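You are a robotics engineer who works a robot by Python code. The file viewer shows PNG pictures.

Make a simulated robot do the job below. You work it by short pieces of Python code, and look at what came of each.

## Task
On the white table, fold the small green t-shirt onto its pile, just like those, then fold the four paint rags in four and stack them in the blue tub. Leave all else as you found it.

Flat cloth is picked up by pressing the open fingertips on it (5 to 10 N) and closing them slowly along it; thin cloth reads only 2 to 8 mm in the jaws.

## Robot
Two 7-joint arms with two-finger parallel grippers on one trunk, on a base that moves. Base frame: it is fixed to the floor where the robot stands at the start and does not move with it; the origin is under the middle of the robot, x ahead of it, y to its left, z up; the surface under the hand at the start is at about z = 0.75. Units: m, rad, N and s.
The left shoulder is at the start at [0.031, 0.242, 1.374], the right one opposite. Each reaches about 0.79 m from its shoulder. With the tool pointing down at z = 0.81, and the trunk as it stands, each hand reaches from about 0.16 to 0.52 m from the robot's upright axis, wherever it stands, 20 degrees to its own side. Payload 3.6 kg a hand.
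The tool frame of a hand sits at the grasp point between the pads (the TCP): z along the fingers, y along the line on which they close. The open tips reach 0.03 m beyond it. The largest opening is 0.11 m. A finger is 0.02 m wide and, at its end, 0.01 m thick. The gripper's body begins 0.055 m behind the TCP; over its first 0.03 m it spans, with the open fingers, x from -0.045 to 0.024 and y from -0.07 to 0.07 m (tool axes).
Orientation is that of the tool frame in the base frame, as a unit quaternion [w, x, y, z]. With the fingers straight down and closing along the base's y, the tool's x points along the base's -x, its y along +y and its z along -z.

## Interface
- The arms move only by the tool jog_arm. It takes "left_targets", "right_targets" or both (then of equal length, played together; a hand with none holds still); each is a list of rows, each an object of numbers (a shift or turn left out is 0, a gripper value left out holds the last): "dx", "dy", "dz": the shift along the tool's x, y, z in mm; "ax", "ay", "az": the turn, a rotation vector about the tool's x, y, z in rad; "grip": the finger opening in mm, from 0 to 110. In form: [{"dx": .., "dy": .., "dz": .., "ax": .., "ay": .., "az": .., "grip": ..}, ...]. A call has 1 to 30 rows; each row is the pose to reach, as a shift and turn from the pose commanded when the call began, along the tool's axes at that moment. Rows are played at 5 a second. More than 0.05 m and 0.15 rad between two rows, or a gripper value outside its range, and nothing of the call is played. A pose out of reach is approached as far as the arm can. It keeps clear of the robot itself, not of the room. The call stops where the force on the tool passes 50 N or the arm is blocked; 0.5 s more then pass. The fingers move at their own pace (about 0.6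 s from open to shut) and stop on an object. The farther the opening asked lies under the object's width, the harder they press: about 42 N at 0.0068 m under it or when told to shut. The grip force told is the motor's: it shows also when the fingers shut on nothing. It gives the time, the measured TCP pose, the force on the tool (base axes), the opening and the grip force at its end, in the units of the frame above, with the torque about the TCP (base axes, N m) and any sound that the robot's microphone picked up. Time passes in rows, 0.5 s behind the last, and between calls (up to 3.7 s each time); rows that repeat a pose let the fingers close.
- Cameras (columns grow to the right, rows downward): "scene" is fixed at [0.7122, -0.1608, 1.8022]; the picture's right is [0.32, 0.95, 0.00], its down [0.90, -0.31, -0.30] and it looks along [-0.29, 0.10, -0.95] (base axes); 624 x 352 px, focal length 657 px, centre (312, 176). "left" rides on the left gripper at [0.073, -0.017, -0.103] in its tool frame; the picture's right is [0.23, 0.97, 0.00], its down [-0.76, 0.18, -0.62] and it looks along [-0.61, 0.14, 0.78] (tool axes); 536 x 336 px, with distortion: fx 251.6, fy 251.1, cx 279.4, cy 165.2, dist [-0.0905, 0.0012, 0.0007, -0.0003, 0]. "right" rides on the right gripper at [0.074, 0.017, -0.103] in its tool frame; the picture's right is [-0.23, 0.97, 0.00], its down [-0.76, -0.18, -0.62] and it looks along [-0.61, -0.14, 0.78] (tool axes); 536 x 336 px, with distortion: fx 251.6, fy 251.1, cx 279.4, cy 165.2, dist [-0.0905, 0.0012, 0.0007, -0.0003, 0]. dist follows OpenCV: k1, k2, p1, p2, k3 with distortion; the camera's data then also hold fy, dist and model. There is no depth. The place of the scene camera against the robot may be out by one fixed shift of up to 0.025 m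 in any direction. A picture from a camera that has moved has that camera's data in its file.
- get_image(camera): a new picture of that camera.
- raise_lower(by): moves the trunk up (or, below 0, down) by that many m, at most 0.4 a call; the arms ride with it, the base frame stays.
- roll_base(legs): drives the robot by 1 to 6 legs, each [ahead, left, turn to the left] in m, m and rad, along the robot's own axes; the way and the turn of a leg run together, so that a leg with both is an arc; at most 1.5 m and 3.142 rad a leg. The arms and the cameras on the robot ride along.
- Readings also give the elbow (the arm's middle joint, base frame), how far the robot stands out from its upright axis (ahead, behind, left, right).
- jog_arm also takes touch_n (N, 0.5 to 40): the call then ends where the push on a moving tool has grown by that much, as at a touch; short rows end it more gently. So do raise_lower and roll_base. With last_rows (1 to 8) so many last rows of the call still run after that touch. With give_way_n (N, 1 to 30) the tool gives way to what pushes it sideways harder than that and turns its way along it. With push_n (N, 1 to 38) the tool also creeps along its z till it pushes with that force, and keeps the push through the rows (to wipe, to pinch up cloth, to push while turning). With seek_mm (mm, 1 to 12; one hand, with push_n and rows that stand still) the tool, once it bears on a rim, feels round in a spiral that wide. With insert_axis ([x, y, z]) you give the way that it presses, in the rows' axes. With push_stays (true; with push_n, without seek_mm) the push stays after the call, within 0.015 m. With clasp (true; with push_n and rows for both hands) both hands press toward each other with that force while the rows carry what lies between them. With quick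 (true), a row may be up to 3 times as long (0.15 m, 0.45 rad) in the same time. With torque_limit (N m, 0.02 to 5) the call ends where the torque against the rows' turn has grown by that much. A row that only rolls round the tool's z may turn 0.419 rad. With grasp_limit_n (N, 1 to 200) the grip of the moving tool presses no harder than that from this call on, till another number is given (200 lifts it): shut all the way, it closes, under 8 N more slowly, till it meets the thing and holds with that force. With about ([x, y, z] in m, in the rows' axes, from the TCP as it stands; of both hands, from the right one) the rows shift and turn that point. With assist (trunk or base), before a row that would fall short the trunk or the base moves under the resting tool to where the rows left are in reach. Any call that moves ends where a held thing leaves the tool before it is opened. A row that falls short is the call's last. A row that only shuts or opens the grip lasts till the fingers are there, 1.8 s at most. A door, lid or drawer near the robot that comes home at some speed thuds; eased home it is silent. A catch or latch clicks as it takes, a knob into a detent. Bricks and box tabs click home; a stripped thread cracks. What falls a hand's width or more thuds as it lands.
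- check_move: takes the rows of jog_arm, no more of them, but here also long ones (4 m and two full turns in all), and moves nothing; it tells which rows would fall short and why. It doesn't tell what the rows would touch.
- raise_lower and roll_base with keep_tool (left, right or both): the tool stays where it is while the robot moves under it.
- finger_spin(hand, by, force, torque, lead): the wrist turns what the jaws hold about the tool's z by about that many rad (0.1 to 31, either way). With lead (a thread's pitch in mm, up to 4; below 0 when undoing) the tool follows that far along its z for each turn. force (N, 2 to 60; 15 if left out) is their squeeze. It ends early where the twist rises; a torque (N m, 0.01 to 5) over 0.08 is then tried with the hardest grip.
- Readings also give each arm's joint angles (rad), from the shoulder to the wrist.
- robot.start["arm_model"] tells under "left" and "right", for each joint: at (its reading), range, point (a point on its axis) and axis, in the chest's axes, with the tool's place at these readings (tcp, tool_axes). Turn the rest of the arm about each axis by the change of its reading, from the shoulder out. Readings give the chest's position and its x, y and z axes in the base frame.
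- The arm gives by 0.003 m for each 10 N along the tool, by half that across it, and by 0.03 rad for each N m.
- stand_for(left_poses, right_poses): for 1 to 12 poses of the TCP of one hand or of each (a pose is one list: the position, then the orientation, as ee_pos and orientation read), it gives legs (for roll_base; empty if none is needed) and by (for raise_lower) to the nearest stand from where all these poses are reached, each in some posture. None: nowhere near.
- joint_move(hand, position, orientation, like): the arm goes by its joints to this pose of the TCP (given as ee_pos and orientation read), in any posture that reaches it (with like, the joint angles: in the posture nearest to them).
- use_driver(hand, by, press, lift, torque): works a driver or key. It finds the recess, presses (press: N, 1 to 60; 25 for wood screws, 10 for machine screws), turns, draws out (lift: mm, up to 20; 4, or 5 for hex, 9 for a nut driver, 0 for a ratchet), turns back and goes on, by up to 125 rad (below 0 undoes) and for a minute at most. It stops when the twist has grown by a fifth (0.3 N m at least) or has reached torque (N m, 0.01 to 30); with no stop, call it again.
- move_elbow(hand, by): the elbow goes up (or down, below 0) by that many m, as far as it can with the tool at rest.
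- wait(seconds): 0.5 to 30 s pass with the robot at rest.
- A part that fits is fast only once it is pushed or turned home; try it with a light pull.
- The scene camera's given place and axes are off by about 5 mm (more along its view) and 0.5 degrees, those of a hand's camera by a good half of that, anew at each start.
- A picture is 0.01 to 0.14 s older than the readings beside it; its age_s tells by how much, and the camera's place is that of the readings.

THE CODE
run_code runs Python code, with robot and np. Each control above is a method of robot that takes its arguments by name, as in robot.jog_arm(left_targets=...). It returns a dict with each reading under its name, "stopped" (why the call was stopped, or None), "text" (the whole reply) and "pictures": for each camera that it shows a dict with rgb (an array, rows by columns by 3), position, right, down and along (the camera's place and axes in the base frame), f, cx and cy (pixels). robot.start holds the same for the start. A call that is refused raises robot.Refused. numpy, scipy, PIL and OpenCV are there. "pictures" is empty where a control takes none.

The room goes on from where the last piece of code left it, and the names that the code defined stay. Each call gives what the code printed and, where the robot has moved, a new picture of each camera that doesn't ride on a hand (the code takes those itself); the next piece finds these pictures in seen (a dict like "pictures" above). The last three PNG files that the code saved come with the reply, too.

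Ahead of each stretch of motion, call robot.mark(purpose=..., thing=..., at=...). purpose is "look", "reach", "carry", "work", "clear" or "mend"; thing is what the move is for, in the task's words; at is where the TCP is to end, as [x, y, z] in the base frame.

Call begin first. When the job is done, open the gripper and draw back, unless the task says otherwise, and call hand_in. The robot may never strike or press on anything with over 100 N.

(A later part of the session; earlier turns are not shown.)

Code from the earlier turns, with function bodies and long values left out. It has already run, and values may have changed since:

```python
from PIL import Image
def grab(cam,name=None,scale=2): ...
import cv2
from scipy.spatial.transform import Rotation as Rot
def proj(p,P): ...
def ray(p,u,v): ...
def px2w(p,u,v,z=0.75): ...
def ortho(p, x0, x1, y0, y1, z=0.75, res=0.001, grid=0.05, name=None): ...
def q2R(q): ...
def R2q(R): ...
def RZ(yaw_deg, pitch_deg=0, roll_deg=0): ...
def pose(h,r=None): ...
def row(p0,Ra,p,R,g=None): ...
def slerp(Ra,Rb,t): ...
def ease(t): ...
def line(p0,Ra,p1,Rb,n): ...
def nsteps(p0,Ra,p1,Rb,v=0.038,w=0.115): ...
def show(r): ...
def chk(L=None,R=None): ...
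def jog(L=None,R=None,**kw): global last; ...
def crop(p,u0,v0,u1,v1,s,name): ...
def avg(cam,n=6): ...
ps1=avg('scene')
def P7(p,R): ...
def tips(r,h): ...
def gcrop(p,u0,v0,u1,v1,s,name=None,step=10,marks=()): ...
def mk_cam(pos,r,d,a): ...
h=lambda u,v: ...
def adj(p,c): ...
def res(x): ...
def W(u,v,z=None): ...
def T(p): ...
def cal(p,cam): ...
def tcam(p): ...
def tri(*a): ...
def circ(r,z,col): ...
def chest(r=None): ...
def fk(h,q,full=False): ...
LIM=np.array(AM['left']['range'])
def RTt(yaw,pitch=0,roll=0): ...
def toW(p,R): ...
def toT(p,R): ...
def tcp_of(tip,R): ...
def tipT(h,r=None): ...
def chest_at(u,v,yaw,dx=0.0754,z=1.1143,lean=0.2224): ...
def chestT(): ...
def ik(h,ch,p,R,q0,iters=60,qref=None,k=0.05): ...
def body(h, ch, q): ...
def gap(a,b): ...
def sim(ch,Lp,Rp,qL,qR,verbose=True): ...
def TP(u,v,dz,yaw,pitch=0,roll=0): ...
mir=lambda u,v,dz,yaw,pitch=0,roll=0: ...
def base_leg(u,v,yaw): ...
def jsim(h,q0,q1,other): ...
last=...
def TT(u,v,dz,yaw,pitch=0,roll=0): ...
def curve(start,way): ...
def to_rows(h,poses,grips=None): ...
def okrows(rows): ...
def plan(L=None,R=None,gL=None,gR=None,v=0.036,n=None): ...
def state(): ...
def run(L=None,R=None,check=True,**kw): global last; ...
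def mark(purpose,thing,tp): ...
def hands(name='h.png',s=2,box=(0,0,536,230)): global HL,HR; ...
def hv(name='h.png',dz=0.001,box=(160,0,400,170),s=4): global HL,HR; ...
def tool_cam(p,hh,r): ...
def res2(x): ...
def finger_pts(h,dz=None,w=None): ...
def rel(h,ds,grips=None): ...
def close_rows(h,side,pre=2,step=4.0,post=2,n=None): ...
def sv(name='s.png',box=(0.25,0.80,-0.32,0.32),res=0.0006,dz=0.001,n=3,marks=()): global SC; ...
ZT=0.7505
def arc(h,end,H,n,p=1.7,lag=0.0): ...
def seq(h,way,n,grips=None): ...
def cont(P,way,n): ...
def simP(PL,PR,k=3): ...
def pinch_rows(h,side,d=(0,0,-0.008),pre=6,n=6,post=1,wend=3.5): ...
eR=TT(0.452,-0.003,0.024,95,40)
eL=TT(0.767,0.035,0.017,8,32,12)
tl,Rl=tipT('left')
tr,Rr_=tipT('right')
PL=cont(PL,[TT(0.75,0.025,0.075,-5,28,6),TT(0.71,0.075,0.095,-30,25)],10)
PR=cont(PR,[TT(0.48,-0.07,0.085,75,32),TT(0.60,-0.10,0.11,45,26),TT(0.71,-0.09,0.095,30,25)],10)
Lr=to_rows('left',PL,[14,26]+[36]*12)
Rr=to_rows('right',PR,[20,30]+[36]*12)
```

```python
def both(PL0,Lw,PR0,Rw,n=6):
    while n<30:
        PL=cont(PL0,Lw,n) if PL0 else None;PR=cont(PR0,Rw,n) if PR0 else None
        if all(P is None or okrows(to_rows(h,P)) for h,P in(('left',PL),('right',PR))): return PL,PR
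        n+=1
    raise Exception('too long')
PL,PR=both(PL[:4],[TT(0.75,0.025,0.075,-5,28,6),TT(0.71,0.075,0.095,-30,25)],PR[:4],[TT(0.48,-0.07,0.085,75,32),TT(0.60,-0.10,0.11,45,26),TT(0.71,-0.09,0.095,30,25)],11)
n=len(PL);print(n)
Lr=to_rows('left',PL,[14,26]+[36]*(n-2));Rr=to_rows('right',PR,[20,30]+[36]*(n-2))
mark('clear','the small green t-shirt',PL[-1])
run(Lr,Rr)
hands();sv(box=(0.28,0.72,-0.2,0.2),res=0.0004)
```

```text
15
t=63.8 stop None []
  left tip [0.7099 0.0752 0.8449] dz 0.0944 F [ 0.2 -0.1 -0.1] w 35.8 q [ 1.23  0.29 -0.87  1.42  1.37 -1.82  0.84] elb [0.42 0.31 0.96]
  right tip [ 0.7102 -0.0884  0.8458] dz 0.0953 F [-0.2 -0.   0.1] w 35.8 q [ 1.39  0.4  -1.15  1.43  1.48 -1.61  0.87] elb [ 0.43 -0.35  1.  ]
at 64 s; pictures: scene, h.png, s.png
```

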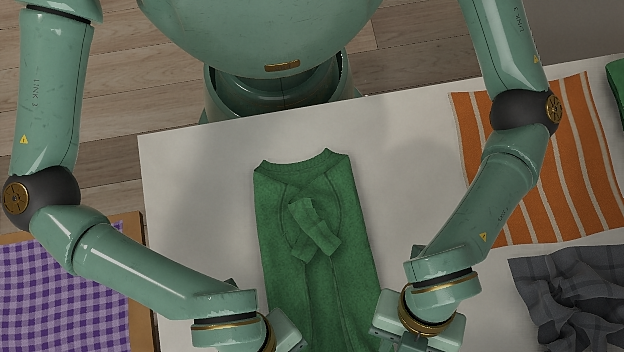

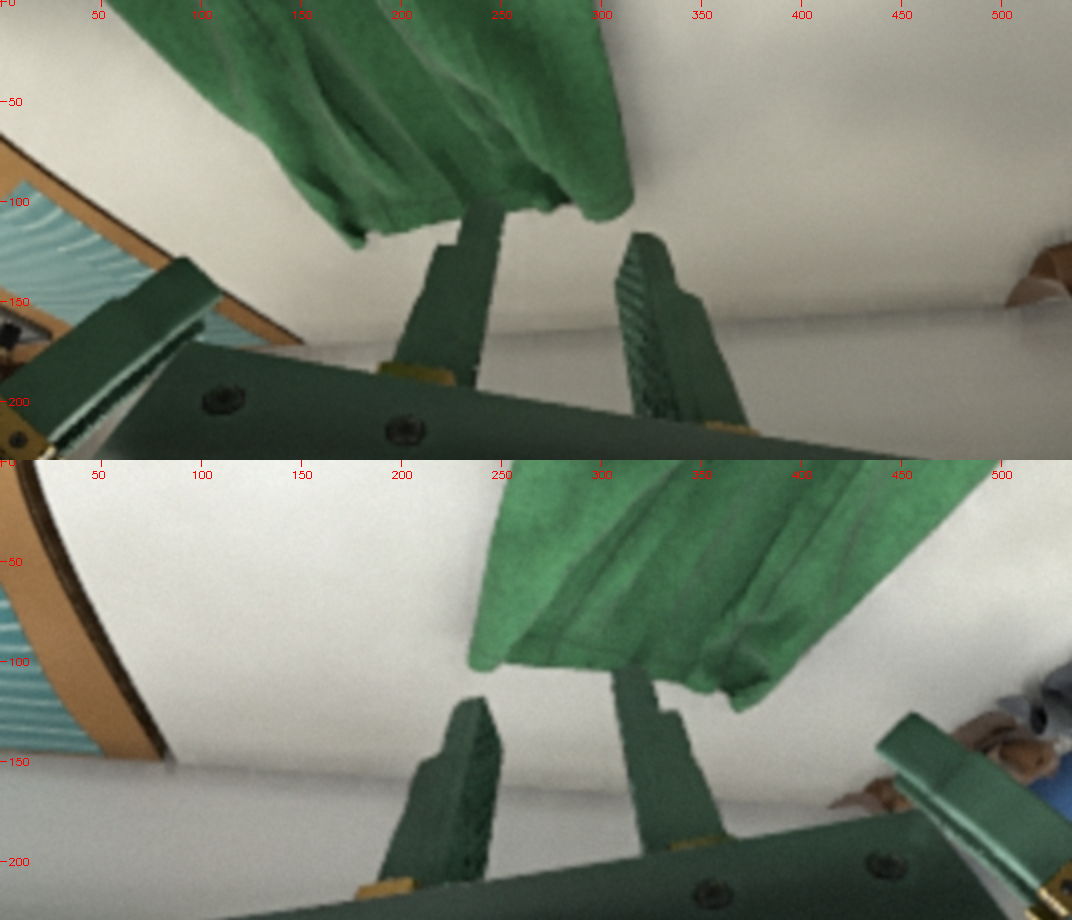

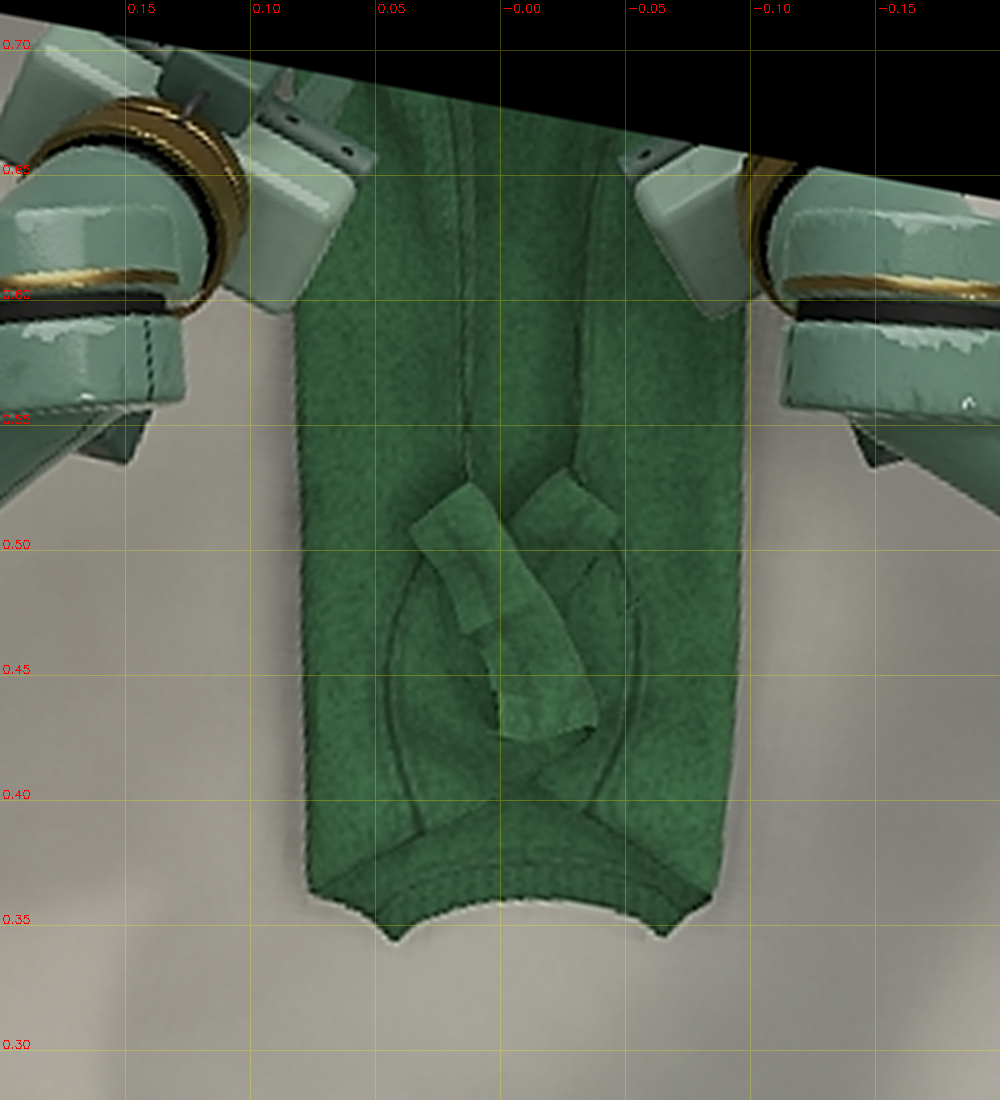

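```python
HL=tcam(cal(avg('left',4),'left'));HR=tcam(cal(avg('right',4),'right'))
a=ortho(HL,0.68,0.84,-0.13,0.13,z=ZT+0.005,res=0.0003,grid=0.02);b=ortho(HR,0.68,0.84,-0.13,0.13,z=ZT+0.005,res=0.0003,grid=0.02)
Image.fromarray(np.vstack([a,b])).save('a.png')
print(tri((HL,300,110),(HR,369,125.5)),tri((HL,179,124),(HR,241,105.5)))
```

```text
(array([0.79075957, 0.06326501, 0.76670628]), [0.0002453223702124801, 0.0002453223702124382]) (array([ 0.79293596, -0.0925575 ,  0.76084926]), [0.00018356324897529413, 0.00018356324897513245])
at 64 s; pictures: a.png
```

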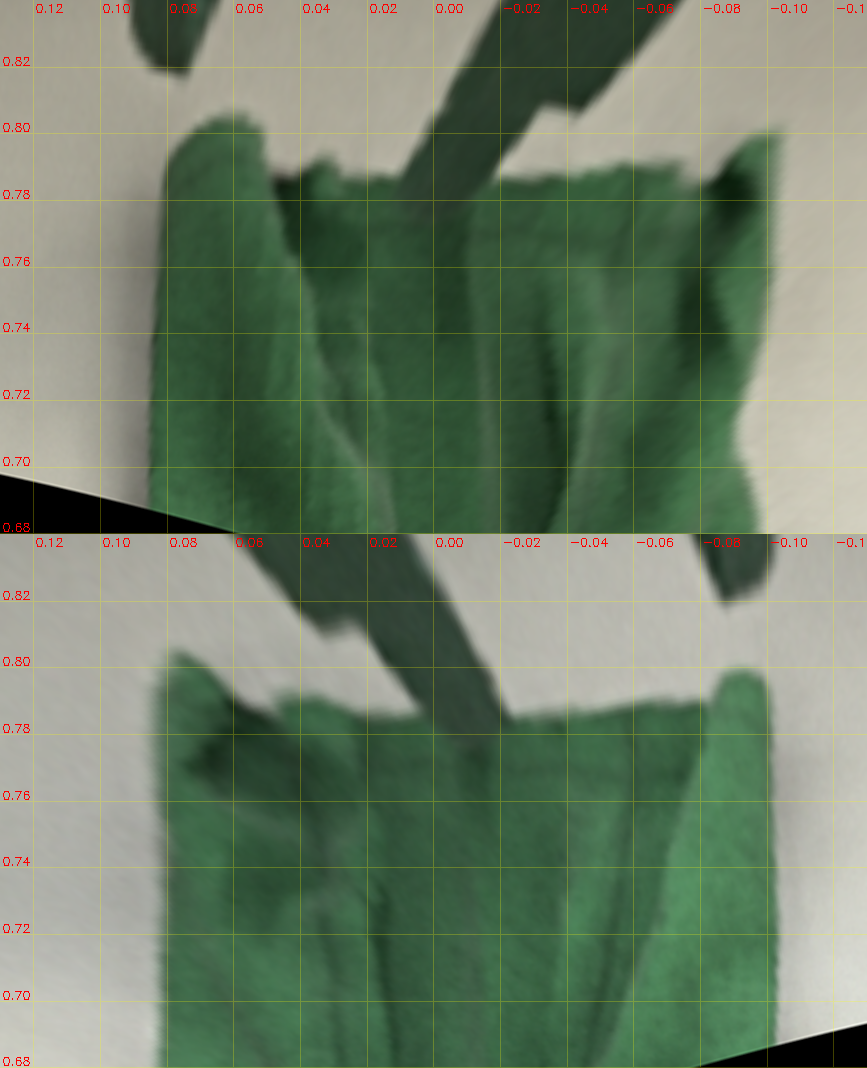

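```python
Lw=[TT(0.760,0.067,0.045,-24,27),TT(0.773,0.066,0.017,-22,27)];Rw=[TT(0.760,-0.086,0.045,24,27),TT(0.773,-0.086,0.017,22,27)]
Lr,Rr=plan(Lw,Rw,31,31,v=0.022)
mark('reach','the small green t-shirt: both hem corners',Lw[-1])
run(Lr,Rr);hv(s=3)
```

```text
t=65.3 stop None []
  left tip [0.7721 0.0655 0.7679] dz 0.0174 F [0.2 0.1 0. ] w 30.7 q [ 1.24  0.11 -0.9   0.94  1.09 -1.42  0.62] elb [0.43 0.25 0.96]
  right tip [ 0.7732 -0.0862  0.7674] dz 0.0169 F [-0.1 -0.   0.1] w 30.7 q [ 1.34  0.2  -1.15  0.96  1.25 -1.31  0.69] elb [ 0.44 -0.28  0.98]
at 65 s; pictures: scene, h.png
```

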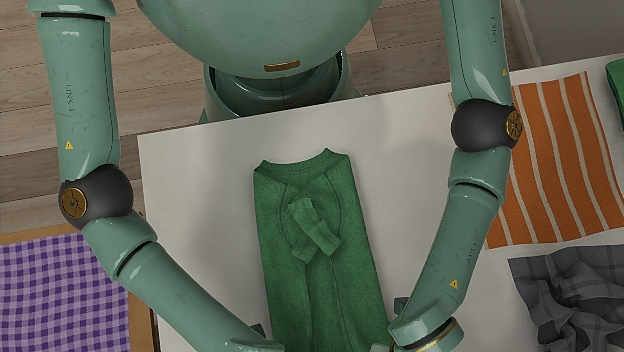

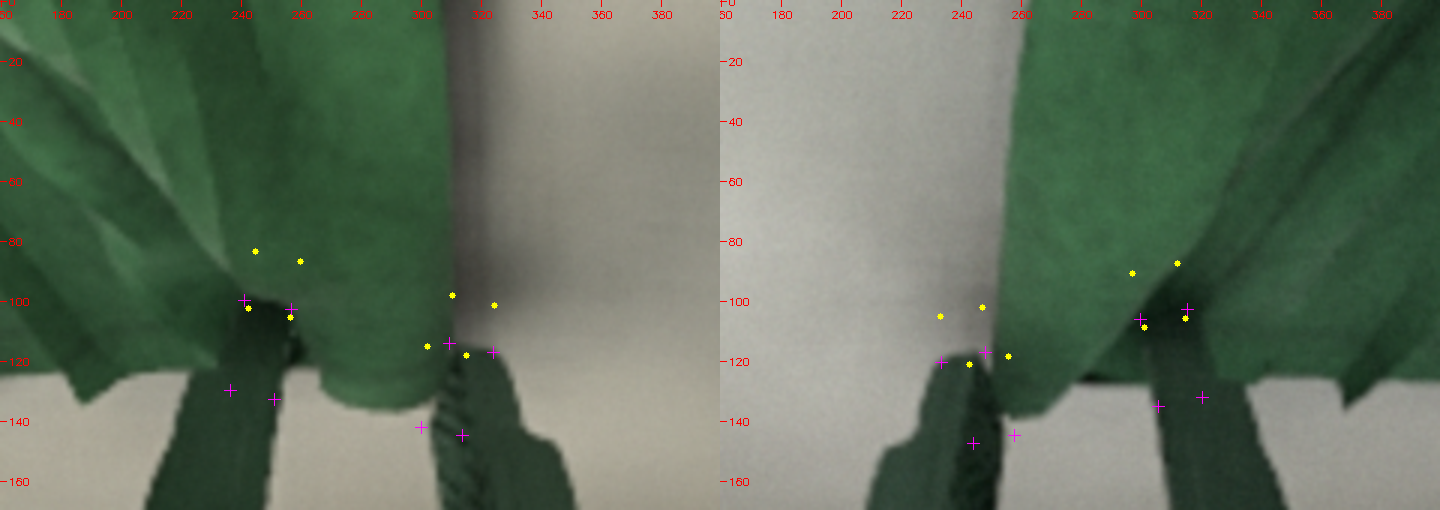

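```python
mark('work','the small green t-shirt: pinch both hem corners',TT(0.772,0.055,0.006,-22,27))
run(pinch_rows('left',-1,(0,0,-0.007)),pinch_rows('right',1,(0,0.001,-0.007)),push_n=7)
hv(s=3,dz=None)
ch=chestT()
eL=TT(0.425,0.050,0.036,-20,18,-12);eR=TT(0.425,-0.072,0.036,20,18,12)
PL=arc('left',eL,0.135,20);PR=arc('right',eR,0.135,20)
simP(PL,PR);print(chk(to_rows('left',PL),to_rows('right',PR)))
```

```text
t=73.0 stop None []
  left tip [0.771  0.0518 0.757 ] dz 0.0065 F [1.2 0.7 7. ] w 5.4 q [ 1.23  0.07 -0.91  0.89  1.05 -1.36  0.62] elb [0.43 0.24 0.96]
  right tip [ 0.7719 -0.0713  0.756 ] dz 0.0055 F [-0.5 -1.2  8.4] w 3.2 q [ 1.32  0.16 -1.16  0.92  1.21 -1.26  0.68] elb [ 0.44 -0.27  0.98]
0 L [ 1.21  0.14 -0.89  1.1   1.11 -1.54  0.76] 0.000 R [ 1.32  0.24 -1.15  1.12  1.26 -1.41  0.82] 0.000 gap 0.019 vmax 0.317 zmin 0.849 0.848
1 L [ 1.19  0.22 -0.85  1.43  1.29 -1.85  1.01] 0.000 R [ 1.35  0.36 -1.13  1.45  1.41 -1.64  1.06] 0.000 gap 0.023 vmax 0.344 zmin 0.891 0.902
2 L [ 1.2   0.3  -0.83  1.72  1.55 -2.13  1.33] 0.000 R [ 1.4   0.46 -1.12  1.74  1.61 -1.84  1.32] 0.000 gap 0.028 vmax 0.368 zmin 0.897 0.951
3 L [ 1.2   0.39 -0.88  1.98  1.76 -2.26  1.61] 0.000 R [ 1.42  0.55 -1.15  2.    1.73 -1.92  1.54] 0.000 gap 0.033 vmax 0.394 zmin 0.900 0.960
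4 L [ 1.09  0.46 -0.93  2.19  1.74 -2.25  1.74] 0.000 R [ 1.33  0.62 -1.19  2.21  1.68 -1.9   1.68] 0.000 gap 0.039 vmax 0.413 zmin 0.877 0.934
5 L [ 0.91  0.49 -0.97  2.32  1.59 -2.2   1.75] 0.000 R [ 1.19  0.66 -1.26  2.34  1.53 -1.86  1.74] 0.000 gap 0.043 vmax 0.423 zmin 0.840 0.887
6 L [ 0.73  0.52 -0.99  2.37  1.41 -2.13  1.67] 0.000 R [ 1.05  0.68 -1.31  2.39  1.36 -1.81  1.73] 0.000 gap 0.046 vmax 0.429 zmin 0.811 0.846
every row is in reach
at 73 s; pictures: scene, h.png
```

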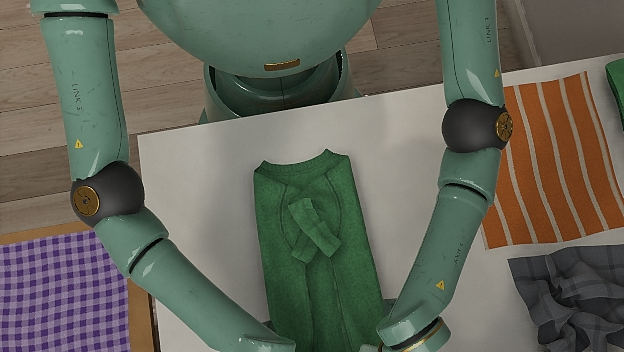

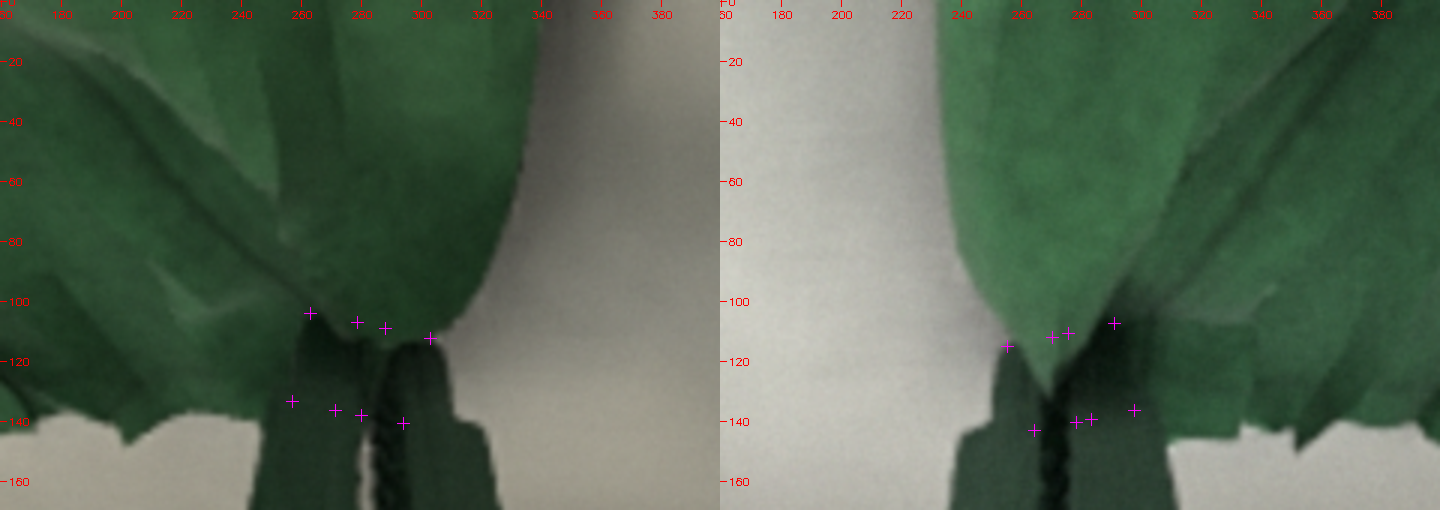

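```python
eL=TT(0.425,0.053,0.036,-20,18,-12);eR=TT(0.425,-0.075,0.036,20,18,12)
PL=arc('left',eL,0.145,22);PR=arc('right',eR,0.145,22)
mark('work','the small green t-shirt: fold the hem up to the shoulders',eL)
run(to_rows('left',PL),to_rows('right',PR))
hands();sv(box=(0.28,0.72,-0.2,0.2),res=0.0004,dz=0.012)
```

```text
t=78.6 stop None []
  left tip [0.4255 0.0544 0.7845] dz 0.0340 F [0.3 0.2 0.1] w 5.1 q [ 0.8   0.56 -1.06  2.37  1.4  -2.06  1.68] elb [0.32 0.38 0.88]
  right tip [ 0.4248 -0.0755  0.7836] dz 0.0331 F [-0.   0.1 -0.1] w 2.6 q [ 1.08  0.69 -1.36  2.39  1.34 -1.78  1.74] elb [ 0.36 -0.43  0.95]
at 79 s; pictures: scene, h.png, s.png
```

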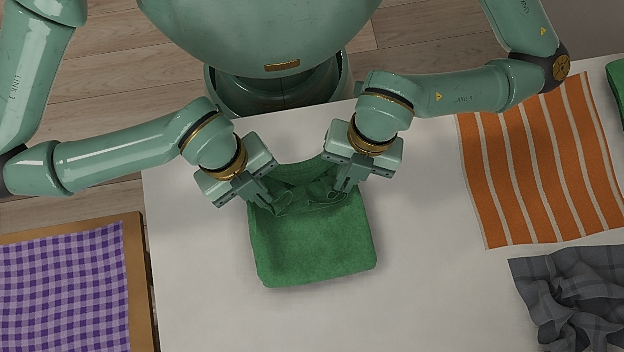

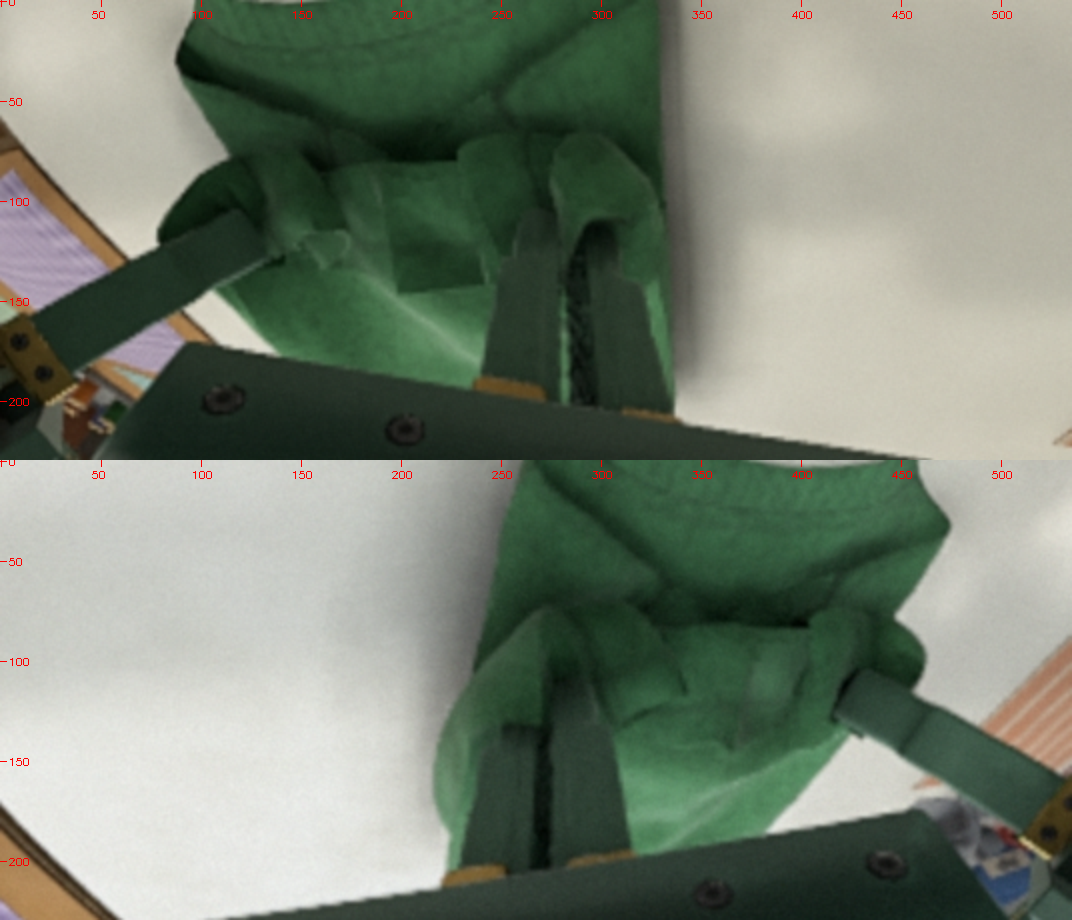

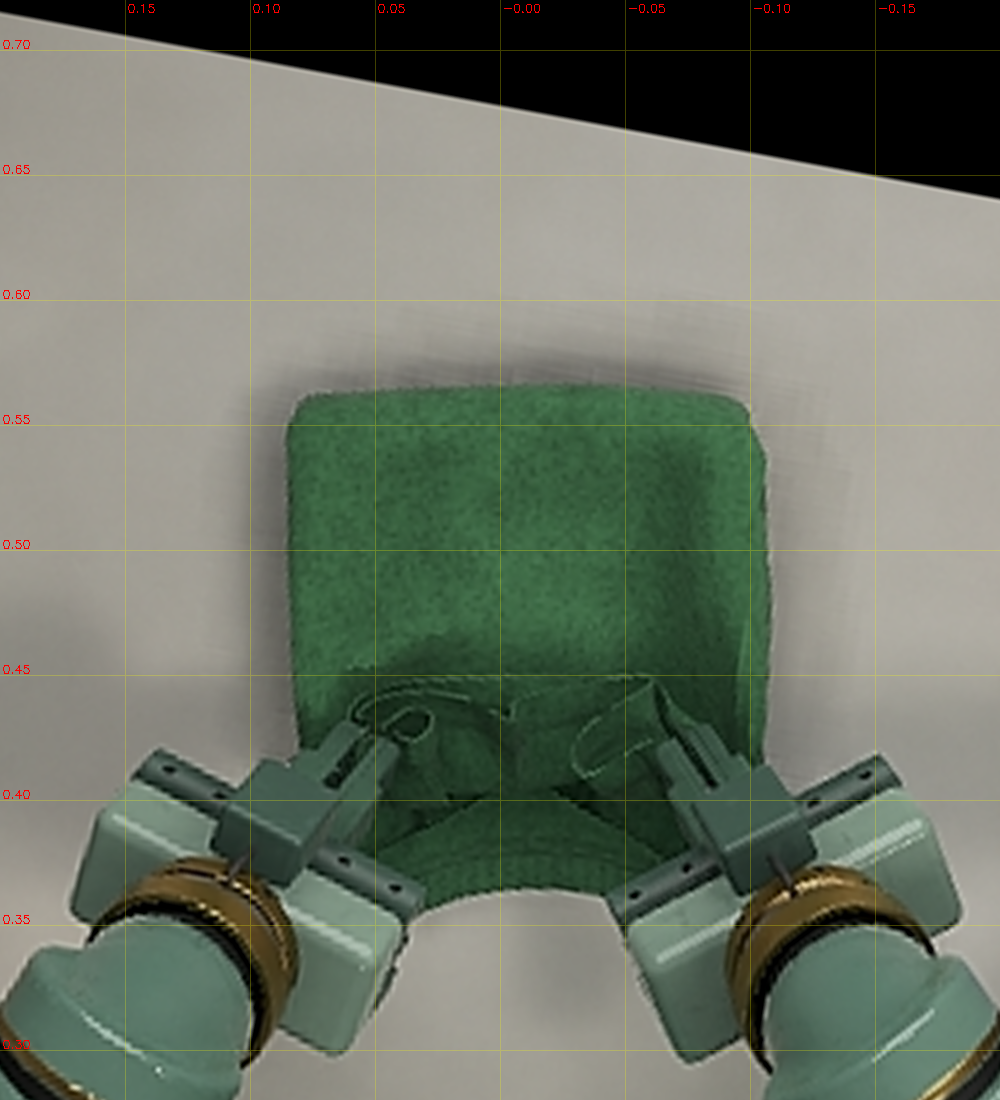

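```python
def chest_z(u,v,yaw,z):
    a=(1.374-z)/0.26
    return chest_at(u,v,yaw,dx=0.0075+0.068*a,z=z,lean=0.032+0.19*a)
def torso_gap(ch,b):
    cp,cR=ch;q=(b[0][3:]-cp)@cR   # chest axes
    c=np.array([[0,0,-0.02],[0,0.06,-0.02],[0,-0.06,-0.02],[0,0,-0.15],[0,0,-0.28]]);r=np.array([0.14,0.125,0.125,0.135,0.115])
    return float((np.linalg.norm(q[:,None]-c[None],axis=2)-r[None]-b[1][3:,None]).min())
def sim2(ch,PL,PR,qL,qR,verbose=False):
    W_=dict(e=0,gap=1,vmax=0,tg=1,zmin=2,lim=9,umax=0)
    for i in range(max(len(PL or []),len(PR or []))):
        eL=eR=0
        if PL: p=PL[min(i,len(PL)-1)];qL,eL=ik('left',ch,tcp_of(*p),p[1],qL)
        if PR: p=PR[min(i,len(PR)-1)];qR,eR=ik('right',ch,tcp_of(*p),p[1],qR)
        a=body('left',ch,qL);b=body('right',ch,qR)
        lim=min(np.min(np.minimum(q-LIM[:,0],LIM[:,1]-q)) for q in(qL,qR))
        d=dict(e=max(eL,eR),gap=gap(a,b),vmax=(a[0][:,1]+a[1]).max(),tg=min(torso_gap(ch,a),torso_gap(ch,b)),zmin=min((a[0][:11,2]-a[1][:11]).min(),(b[0][:11,2]-b[1][:11]).min()),lim=lim,umax=max((a[0][:,0]+a[1]).max(),(b[0][:,0]+b[1]).max()))
        if verbose: print(i,qL.round(2),qR.round(2),{k:round(float(v),3) for k,v in d.items()},'elbL',a[0][5].round(2))
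        for k in W_: W_[k]=max(W_[k],d[k]) if k in('e','vmax','umax') else min(W_[k],d[k])
    return {k:round(float(v),3) for k,v in W_.items()},qL,qR
def qs(): return np.array(last['left_joint angles']),np.array(last['right_joint angles'])
def path(start,way,n):
    f,_=curve(start,way);return [f((i+1)/n) for i in range(n)]
pkL=TT(0.548,0.05,0.006,-90,-20,-8);pkR=TT(0.548,-0.07,0.008,90,32,8)
upL=TT(0.52,0.05,0.14,-90,-20,15);upR=TT(0.52,-0.07,0.14,90,32,-15)
w,qa,qb=sim2(chestT(),path(tipT('left'),[TT(0.48,0.06,0.09,-55,5,-8),pkL,upL],8),path(tipT('right'),[TT(0.48,-0.08,0.09,55,25,8),pkR,upR],8),*qs(),verbose=True)
hiL=TT(0.51,0.69,0.24,-90,-20,25);hiR=TT(0.51,0.57,0.24,90,32,-25);loL=TT(0.32,0.69,0.05,-90,-20,38);loR=TT(0.32,0.57,0.05,90,32,-38)
def carried(p,b0,b1):
    Rr=Rot.from_euler('z',b1[2]-b0[2],degrees=True)
    return (Rr.apply(p[0]-[b0[0],b0[1],0])+[b1[0],b1[1],b1[3]-b0[3]],Rr*p[1])
for st in [(-0.08,0.30,20,1.24),(-0.05,0.25,25,1.24),(-0.08,0.25,30,1.2),(-0.02,0.25,35,1.24),(-0.1,0.33,15,1.24),(-0.05,0.3,30,1.24),(-0.05,0.3,30,1.16)]:
    b0=(0.06,-0.004,0,1.114)
    PL=path(carried(upL,b0,st),[hiL],4)+path(hiL,[loL],4);PR=path(carried(upR,b0,st),[hiR],4)+path(hiR,[loR],4)
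    print(st,sim2(chest_z(*st),PL,PR,qa,qb)[0])
```

```text
0 [ 0.98  0.55 -1.03  2.28  1.72 -2.12  1.52] [ 1.17  0.73 -1.3   2.39  1.47 -1.72  1.47] {'e': 0.0, 'gap': 0.07, 'vmax': 0.439, 'tg': 0.115, 'zmin': 0.859, 'lim': 0.128, 'umax': 0.492} elbL [0.36 0.38 0.92]
1 [ 1.13  0.51 -1.05  2.14  1.96 -2.2   1.35] [ 1.21  0.76 -1.23  2.33  1.57 -1.65  1.14] {'e': 0.0, 'gap': 0.084, 'vmax': 0.427, 'tg': 0.14, 'zmin': 0.887, 'lim': 0.186, 'umax': 0.528} elbL [0.39 0.37 0.95]
2 [ 1.24  0.44 -1.1   1.96  2.12 -2.3   1.19] [ 1.21  0.77 -1.18  2.22  1.67 -1.58  0.79] {'e': 0.0, 'gap': 0.092, 'vmax': 0.406, 'tg': 0.168, 'zmin': 0.907, 'lim': 0.29, 'umax': 0.563} elbL [0.41 0.35 0.97]
3 [ 1.3   0.31 -1.2   1.68  2.2  -2.44  0.99] [ 1.16  0.72 -1.14  2.01  1.77 -1.51  0.3 ] {'e': 0.0, 'gap': 0.087, 'vmax': 0.365, 'tg': 0.153, 'zmin': 0.911, 'lim': 0.421, 'umax': 0.601} elbL [0.43 0.31 0.98]
4 [ 1.35  0.15 -1.35  1.38  2.16 -2.47  0.73] [ 1.11  0.62 -1.12  1.73  1.89 -1.51 -0.17] {'e': 0.0, 'gap': 0.06, 'vmax': 0.316, 'tg': 0.134, 'zmin': 0.891, 'lim': 0.394, 'umax': 0.631} elbL [0.44 0.26 0.98]
5 [ 1.36  0.07 -1.43  1.25  2.08 -2.47  0.57] [ 1.1   0.57 -1.11  1.61  1.93 -1.53 -0.33] {'e': 0.0, 'gap': 0.041, 'vmax': 0.295, 'tg': 0.121, 'zmin': 0.885, 'lim': 0.394, 'umax': 0.638} elbL [0.44 0.23 0.98]
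6 [ 1.48  0.12 -1.53  1.5   2.13 -2.47  0.7 ] [ 1.13  0.66 -1.1   1.85  1.81 -1.48 -0.15] {'e': 0.0, 'gap': 0.036, 'vmax': 0.306, 'tg': 0.131, 'zmin': 0.899, 'lim': 0.395, 'umax': 0.616} elbL [0.45 0.25 1.02]
7 [ 1.76  0.19 -1.6   1.87  2.25 -2.47  0.98] [ 1.24  0.77 -1.08  2.23  1.61 -1.51  0.27] {'e': 0.0, 'gap': 0.042, 'vmax': 0.327, 'tg': 0.143, 'zmin': 0.934, 'lim': 0.282, 'umax': 0.565} elbL [0.46 0.27 1.1 ]
(-0.08, 0.3, 20, 1.24) {'e': 0.0, 'gap': 0.041, 'vmax': 0.848, 'tg': 0.09, 'zmin': 0.898, 'lim': 0.373, 'umax': 0.535}
(-0.05, 0.25, 25, 1.24) {'e': 0.0, 'gap': 0.041, 'vmax': 0.803, 'tg': 0.074, 'zmin': 0.898, 'lim': 0.27, 'umax': 0.535}
(-0.08, 0.25, 30, 1.2) {'e': 0.0, 'gap': 0.04, 'vmax': 0.798, 'tg': 0.106, 'zmin': 0.898, 'lim': 0.396, 'umax': 0.535}
(-0.02, 0.25, 35, 1.24) {'e': 0.0, 'gap': 0.038, 'vmax': 0.781, 'tg': 0.096, 'zmin': 0.898, 'lim': 0.395, 'umax': 0.535}
(-0.1, 0.33, 15, 1.24) {'e': 0.0, 'gap': 0.042, 'vmax': 0.874, 'tg': 0.093, 'zmin': 0.898, 'lim': 0.395, 'umax': 0.535}
(-0.05, 0.3, 30, 1.24) {'e': 0.0, 'gap': 0.04, 'vmax': 0.83, 'tg': 0.108, 'zmin': 0.898, 'lim': 0.395, 'umax': 0.535}
(-0.05, 0.3, 30, 1.16) {'e': 0.0, 'gap': 0.04, 'vmax': 0.853, 'tg': 0.083, 'zmin': 0.887, 'lim': 0.396, 'umax': 0.535}
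at 79 s; pictures: none, as the robot has not moved
```

```python
import itertools,time
t0=time.time();out=[]
for st in itertools.product([-0.06,0.0,0.06],[0.14,0.2,0.26],[25,40,55],[1.114,1.22]):
    up=(upL[0]+[0,0,0.0],upL[1]),(upR[0]+[0,0,0.0],upR[1])
    PL=path(carried(up[0],b0,st),[hiL],3)+path(hiL,[loL],3);PR=path(carried(up[1],b0,st),[hiR],3)+path(hiR,[loR],3)
    w=sim2(chest_z(*st),PL,PR,qa,qb)[0];out.append((st,w))
print(time.time()-t0)
for st,w in sorted([o for o in out if o[1]['e']<0.003],key=lambda o:o[1]['vmax'])[:16]: print(st,w)
sc=tcam(cal(ps1,'scene'))
for z in(0,0.06,0.08,0.1,0.12): print(z,[px2w(sc,u,v,z)[:2].round(3).tolist() for u,v in[(527,30),(541,64),(523,30),(536,66),(524,68)]])
```

```text
1.543942928314209
(0.0, 0.14, 40, 1.114) {'e': 0.0, 'gap': 0.038, 'vmax': 0.747, 'tg': 0.079, 'zmin': 0.87, 'lim': 0.192, 'umax': 0.582}
(0.0, 0.14, 40, 1.22) {'e': 0.0, 'gap': 0.038, 'vmax': 0.747, 'tg': 0.061, 'zmin': 0.898, 'lim': 0.128, 'umax': 0.554}
(0.0, 0.2, 40, 1.22) {'e': 0.0, 'gap': 0.038, 'vmax': 0.747, 'tg': 0.091, 'zmin': 0.898, 'lim': 0.324, 'umax': 0.557}
(0.06, 0.14, 40, 1.114) {'e': 0.0, 'gap': 0.038, 'vmax': 0.747, 'tg': 0.055, 'zmin': 0.873, 'lim': 0.061, 'umax': 0.641}
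(0.06, 0.14, 40, 1.22) {'e': 0.0, 'gap': 0.038, 'vmax': 0.747, 'tg': 0.033, 'zmin': 0.898, 'lim': 0.015, 'umax': 0.613}
(0.06, 0.14, 55, 1.114) {'e': 0.0, 'gap': 0.033, 'vmax': 0.747, 'tg': 0.103, 'zmin': 0.898, 'lim': 0.315, 'umax': 0.66}
(0.06, 0.14, 55, 1.22) {'e': 0.0, 'gap': 0.033, 'vmax': 0.747, 'tg': 0.088, 'zmin': 0.898, 'lim': 0.213, 'umax': 0.637}
(0.06, 0.2, 40, 1.22) {'e': 0.0, 'gap': 0.038, 'vmax': 0.747, 'tg': 0.064, 'zmin': 0.898, 'lim': 0.208, 'umax': 0.616}
(0.06, 0.2, 55, 1.22) {'e': 0.0, 'gap': 0.033, 'vmax': 0.747, 'tg': 0.098, 'zmin': 0.898, 'lim': 0.28, 'umax': 0.642}
(0.0, 0.2, 40, 1.114) {'e': 0.0, 'gap': 0.038, 'vmax': 0.759, 'tg': 0.1, 'zmin': 0.86, 'lim': 0.329, 'umax': 0.585}
(0.06, 0.2, 40, 1.114) {'e': 0.0, 'gap': 0.038, 'vmax': 0.76, 'tg': 0.074, 'zmin': 0.862, 'lim': 0.188, 'umax': 0.644}
(-0.06, 0.2, 25, 1.22) {'e': 0.0, 'gap': 0.041, 'vmax': 0.764, 'tg': 0.059, 'zmin': 0.898, 'lim': 0.115, 'umax': 0.535}
(0.06, 0.2, 55, 1.114) {'e': 0.0, 'gap': 0.033, 'vmax': 0.766, 'tg': 0.079, 'zmin': 0.898, 'lim': 0.243, 'umax': 0.667}
(0.0, 0.2, 25, 1.22) {'e': 0.0, 'gap': 0.041, 'vmax': 0.774, 'tg': 0.034, 'zmin': 0.898, 'lim': 0.055, 'umax': 0.535}
(0.06, 0.26, 55, 1.22) {'e': 0.0, 'gap': 0.033, 'vmax': 0.783, 'tg': 0.072, 'zmin': 0.898, 'lim': 0.25, 'umax': 0.648}
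(0.0, 0.26, 40, 1.22) {'e': 0.0, 'gap': 0.038, 'vmax': 0.784, 'tg': 0.095, 'zmin': 0.898, 'lim': 0.394, 'umax': 0.559}
0 [[-0.19, 0.793], [-0.069, 0.802], [-0.192, 0.781], [-0.065, 0.786], [-0.066, 0.748]]
0.06 [[-0.159, 0.765], [-0.043, 0.774], [-0.162, 0.754], [-0.039, 0.758], [-0.04, 0.721]]
0.08 [[-0.149, 0.756], [-0.034, 0.765], [-0.152, 0.744], [-0.031, 0.749], [-0.031, 0.712]]
0.1 [[-0.139, 0.747], [-0.025, 0.755], [-0.141, 0.735], [-0.022, 0.739], [-0.022, 0.704]]
0.12 [[-0.129, 0.737], [-0.017, 0.746], [-0.131, 0.726], [-0.013, 0.73], [-0.013, 0.695]]
at 79 s; pictures: none, as the robot has not moved
```

```python
tl,Rl=tipT('left');tr,Rr_=tipT('right')
PL=[(tl,Rl),(tl+[-0.004,0,0.002],Rl),(tl+[-0.012,0.002,0.018],Rl)]
PR=[(tr,Rr_),(tr+[-0.004,0,0.002],Rr_),(tr+[-0.012,-0.002,0.018],Rr_)]
hvL=TT(0.546,0.05,0.036,-90,-25,-7);hvR=TT(0.548,-0.062,0.038,90,37,7)
PL,PR=both(PL,[TT(0.43,0.062,0.09,-32,12,-12),TT(0.51,0.056,0.085,-70,-12,-8),hvL],PR,[TT(0.43,-0.082,0.09,32,22,12),TT(0.51,-0.07,0.085,70,32,8),hvR],10)
n=len(PL);print(n,sim2(chestT(),PL,PR,*qs())[0])
Lr=to_rows('left',PL,[22]+[42]*(n-1));Rr=to_rows('right',PR,[22]+[42]*(n-1))
mark('reach','the small green t-shirt: the folded edge',hvL)
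run(Lr,Rr)
hv(s=3,box=(100,0,440,190));sv(box=(0.28,0.72,-0.2,0.2),res=0.0004,dz=0.012)
```

```text
16 {'e': 0.0, 'gap': 0.029, 'vmax': 0.446, 'tg': 0.086, 'zmin': 0.825, 'lim': 0.036, 'umax': 0.636}
t=87.1 stop None []
  left tip [0.5461 0.0498 0.7871] dz 0.0366 F [ 0.5 -0.3  0.3] w 42.2 q [ 1.53  0.03 -1.61  1.26  2.26 -2.45  0.64] elb [0.46 0.22 1.03]
  right tip [ 0.548  -0.0614  0.7886] dz 0.0381 F [-0.1 -0.1  0. ] w 42.2 q [ 1.08  0.59 -1.04  1.66  1.98 -1.53 -0.33] elb [ 0.37 -0.4   0.94]
at 87 s; pictures: scene, s.png
```

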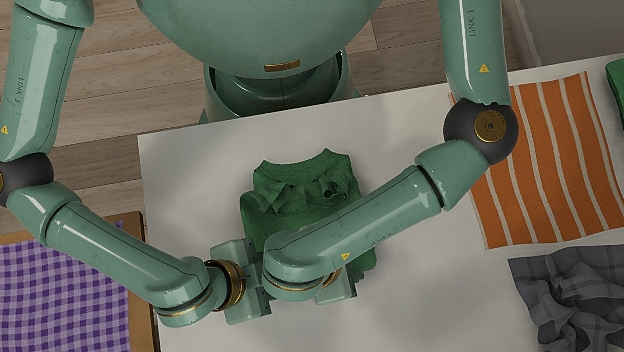

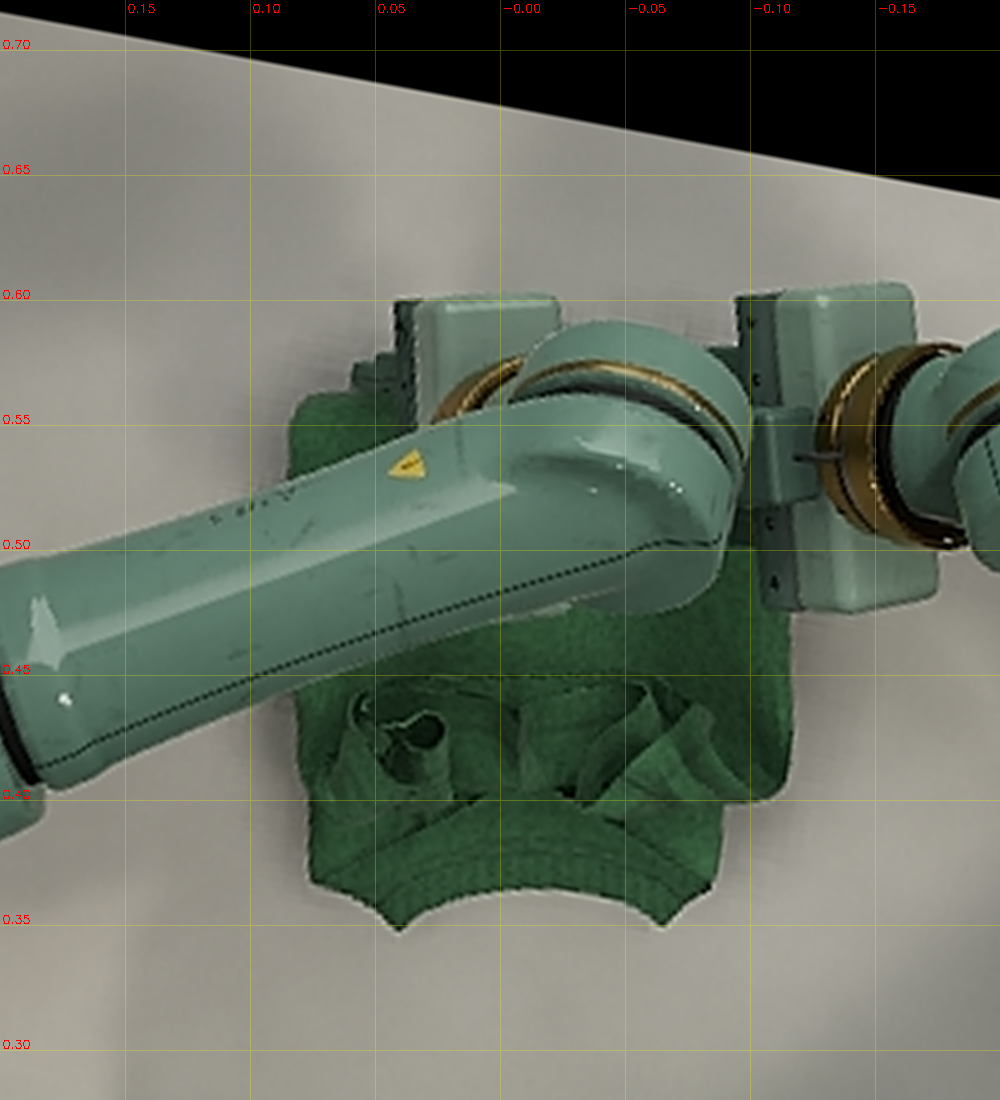

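```python
state()
def hv2(name='h.png',dz=0.001,box=(0,0,536,230),s=2):
    global HL,HR
    a=avg('left',3);b=avg('right',3);HL=tcam(cal(a,'left'));HR=tcam(cal(b,'right'))
    ims=[]
    for hh,p,c in(('left',a,HL),('right',b,HR)):
        im=gcrop(p,*box,s,step=50)
        if dz is not None:
            for m in proj(c,finger_pts(hh,dz)):
                if np.all(np.isfinite(m)): cv2.circle(im,(int((m[0]-box[0]+.5)*s),int((m[1]-box[1]+.5)*s)),2,(255,255,0),-1)
        ims.append(im)
    Image.fromarray(np.vstack(ims)).save(name)
hv2(dz=0.008)
gcrop(avg('scene',4),220,130,400,300,6,'a.png')
```

```text
left tip [0.5461 0.0498 0.7871] dz 0.0366 F [ 0.5 -0.3  0.3] w 42.2 q [ 1.53  0.03 -1.61  1.26  2.26 -2.45  0.64] elb [0.46 0.22 1.03]
  right tip [ 0.548  -0.0614  0.7886] dz 0.0381 F [-0.1 -0.1  0. ] w 42.2 q [ 1.08  0.59 -1.04  1.66  1.98 -1.53 -0.33] elb [ 0.37 -0.4   0.94]
at 87 s; pictures: h.png, a.png
```

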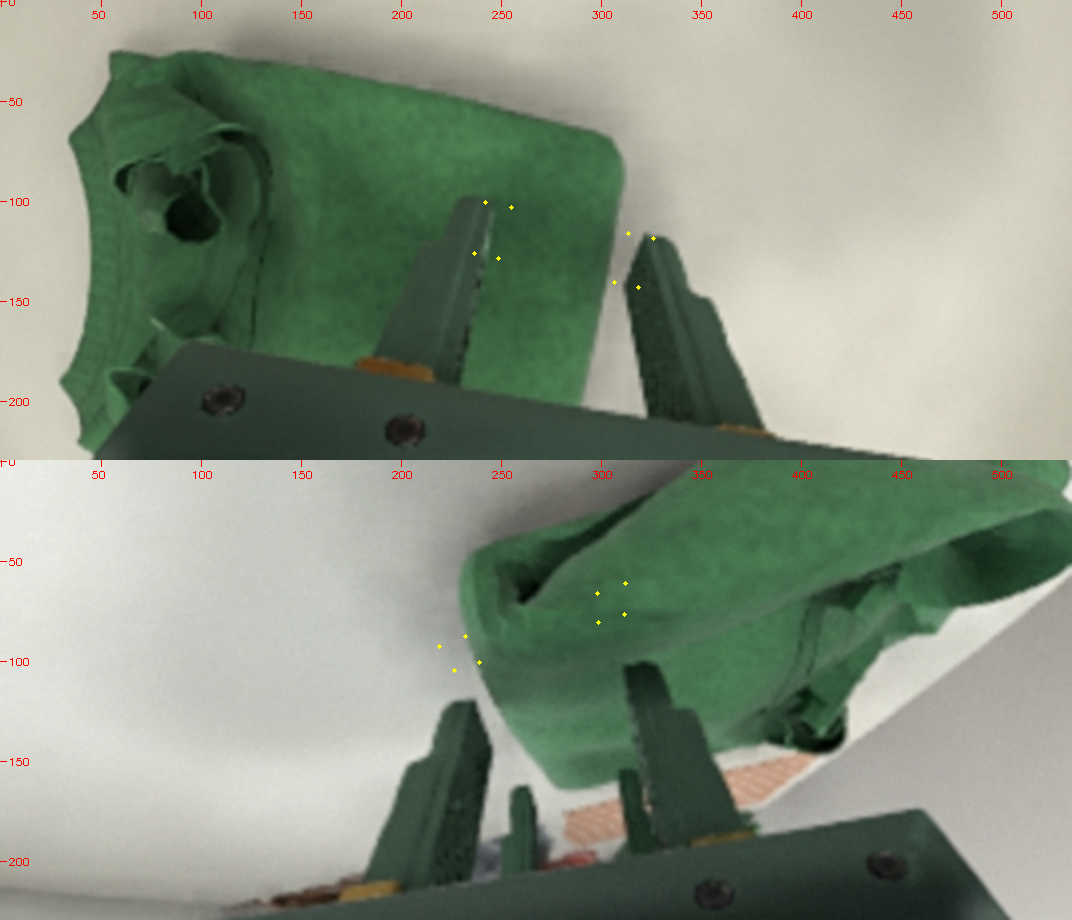

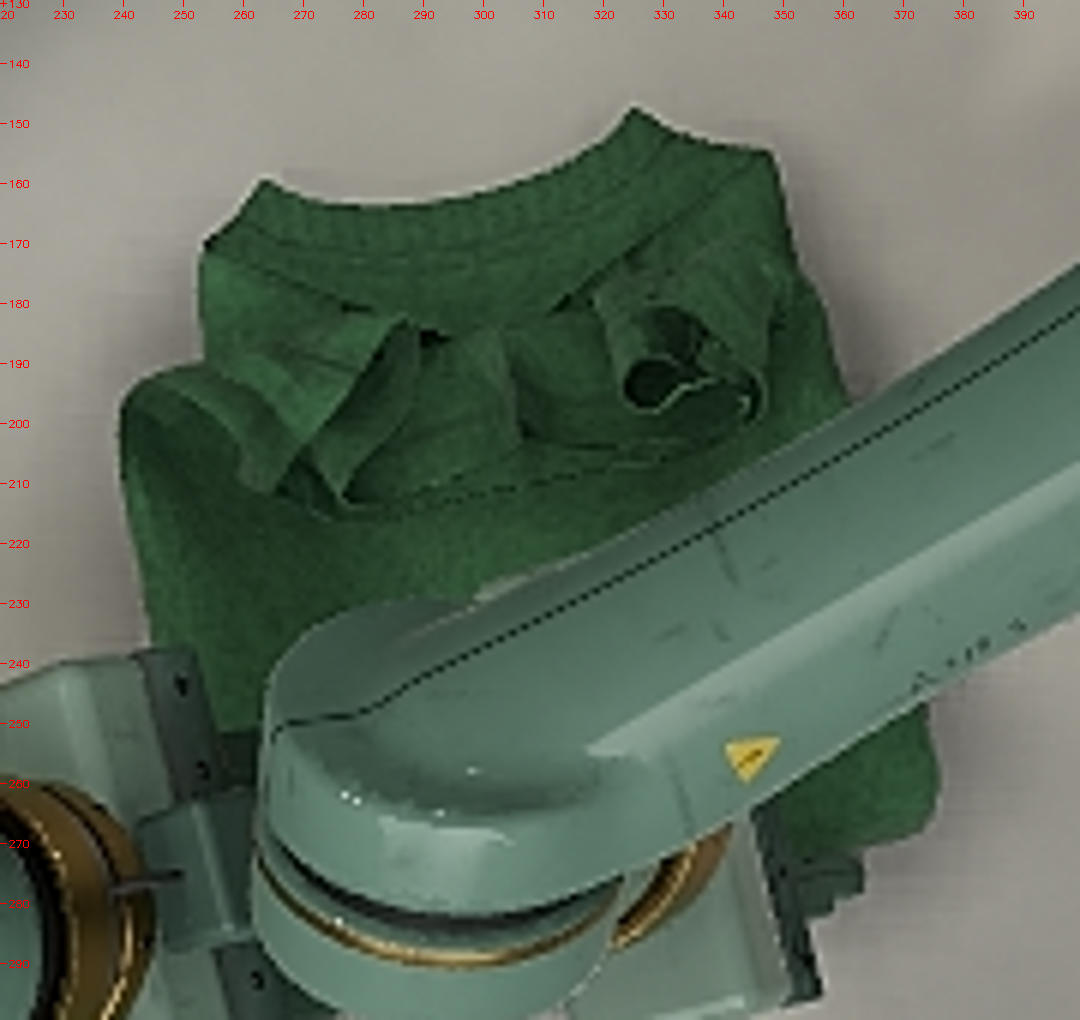

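```python
mark('work','the small green t-shirt: pinch the folded edge',TT(0.53,0.05,0.01,-90,-25,-7))
run(pinch_rows('left',-1,(0.001,-0.003,-0.019),pre=7,n=8,wend=8),pinch_rows('right',1,(0.001,-0.005,-0.019),pre=7,n=8,wend=8),push_n=8)
hv2(dz=None)
```

```text
t=95.3 stop None []
  left tip [0.5292 0.0505 0.7595] dz 0.0090 F [ 1.4 -0.2  7.1] w 7.7 q [ 1.46  0.05 -1.62  1.31  2.18 -2.4   0.64] elb [0.45 0.22 1.01]
  right tip [ 0.5306 -0.0559  0.7598] dz 0.0093 F [ 1.6 -1.   9.7] w 7.7 q [ 1.    0.59 -1.04  1.68  1.89 -1.46 -0.37] elb [ 0.36 -0.4   0.93]
at 95 s; pictures: scene, h.png
```

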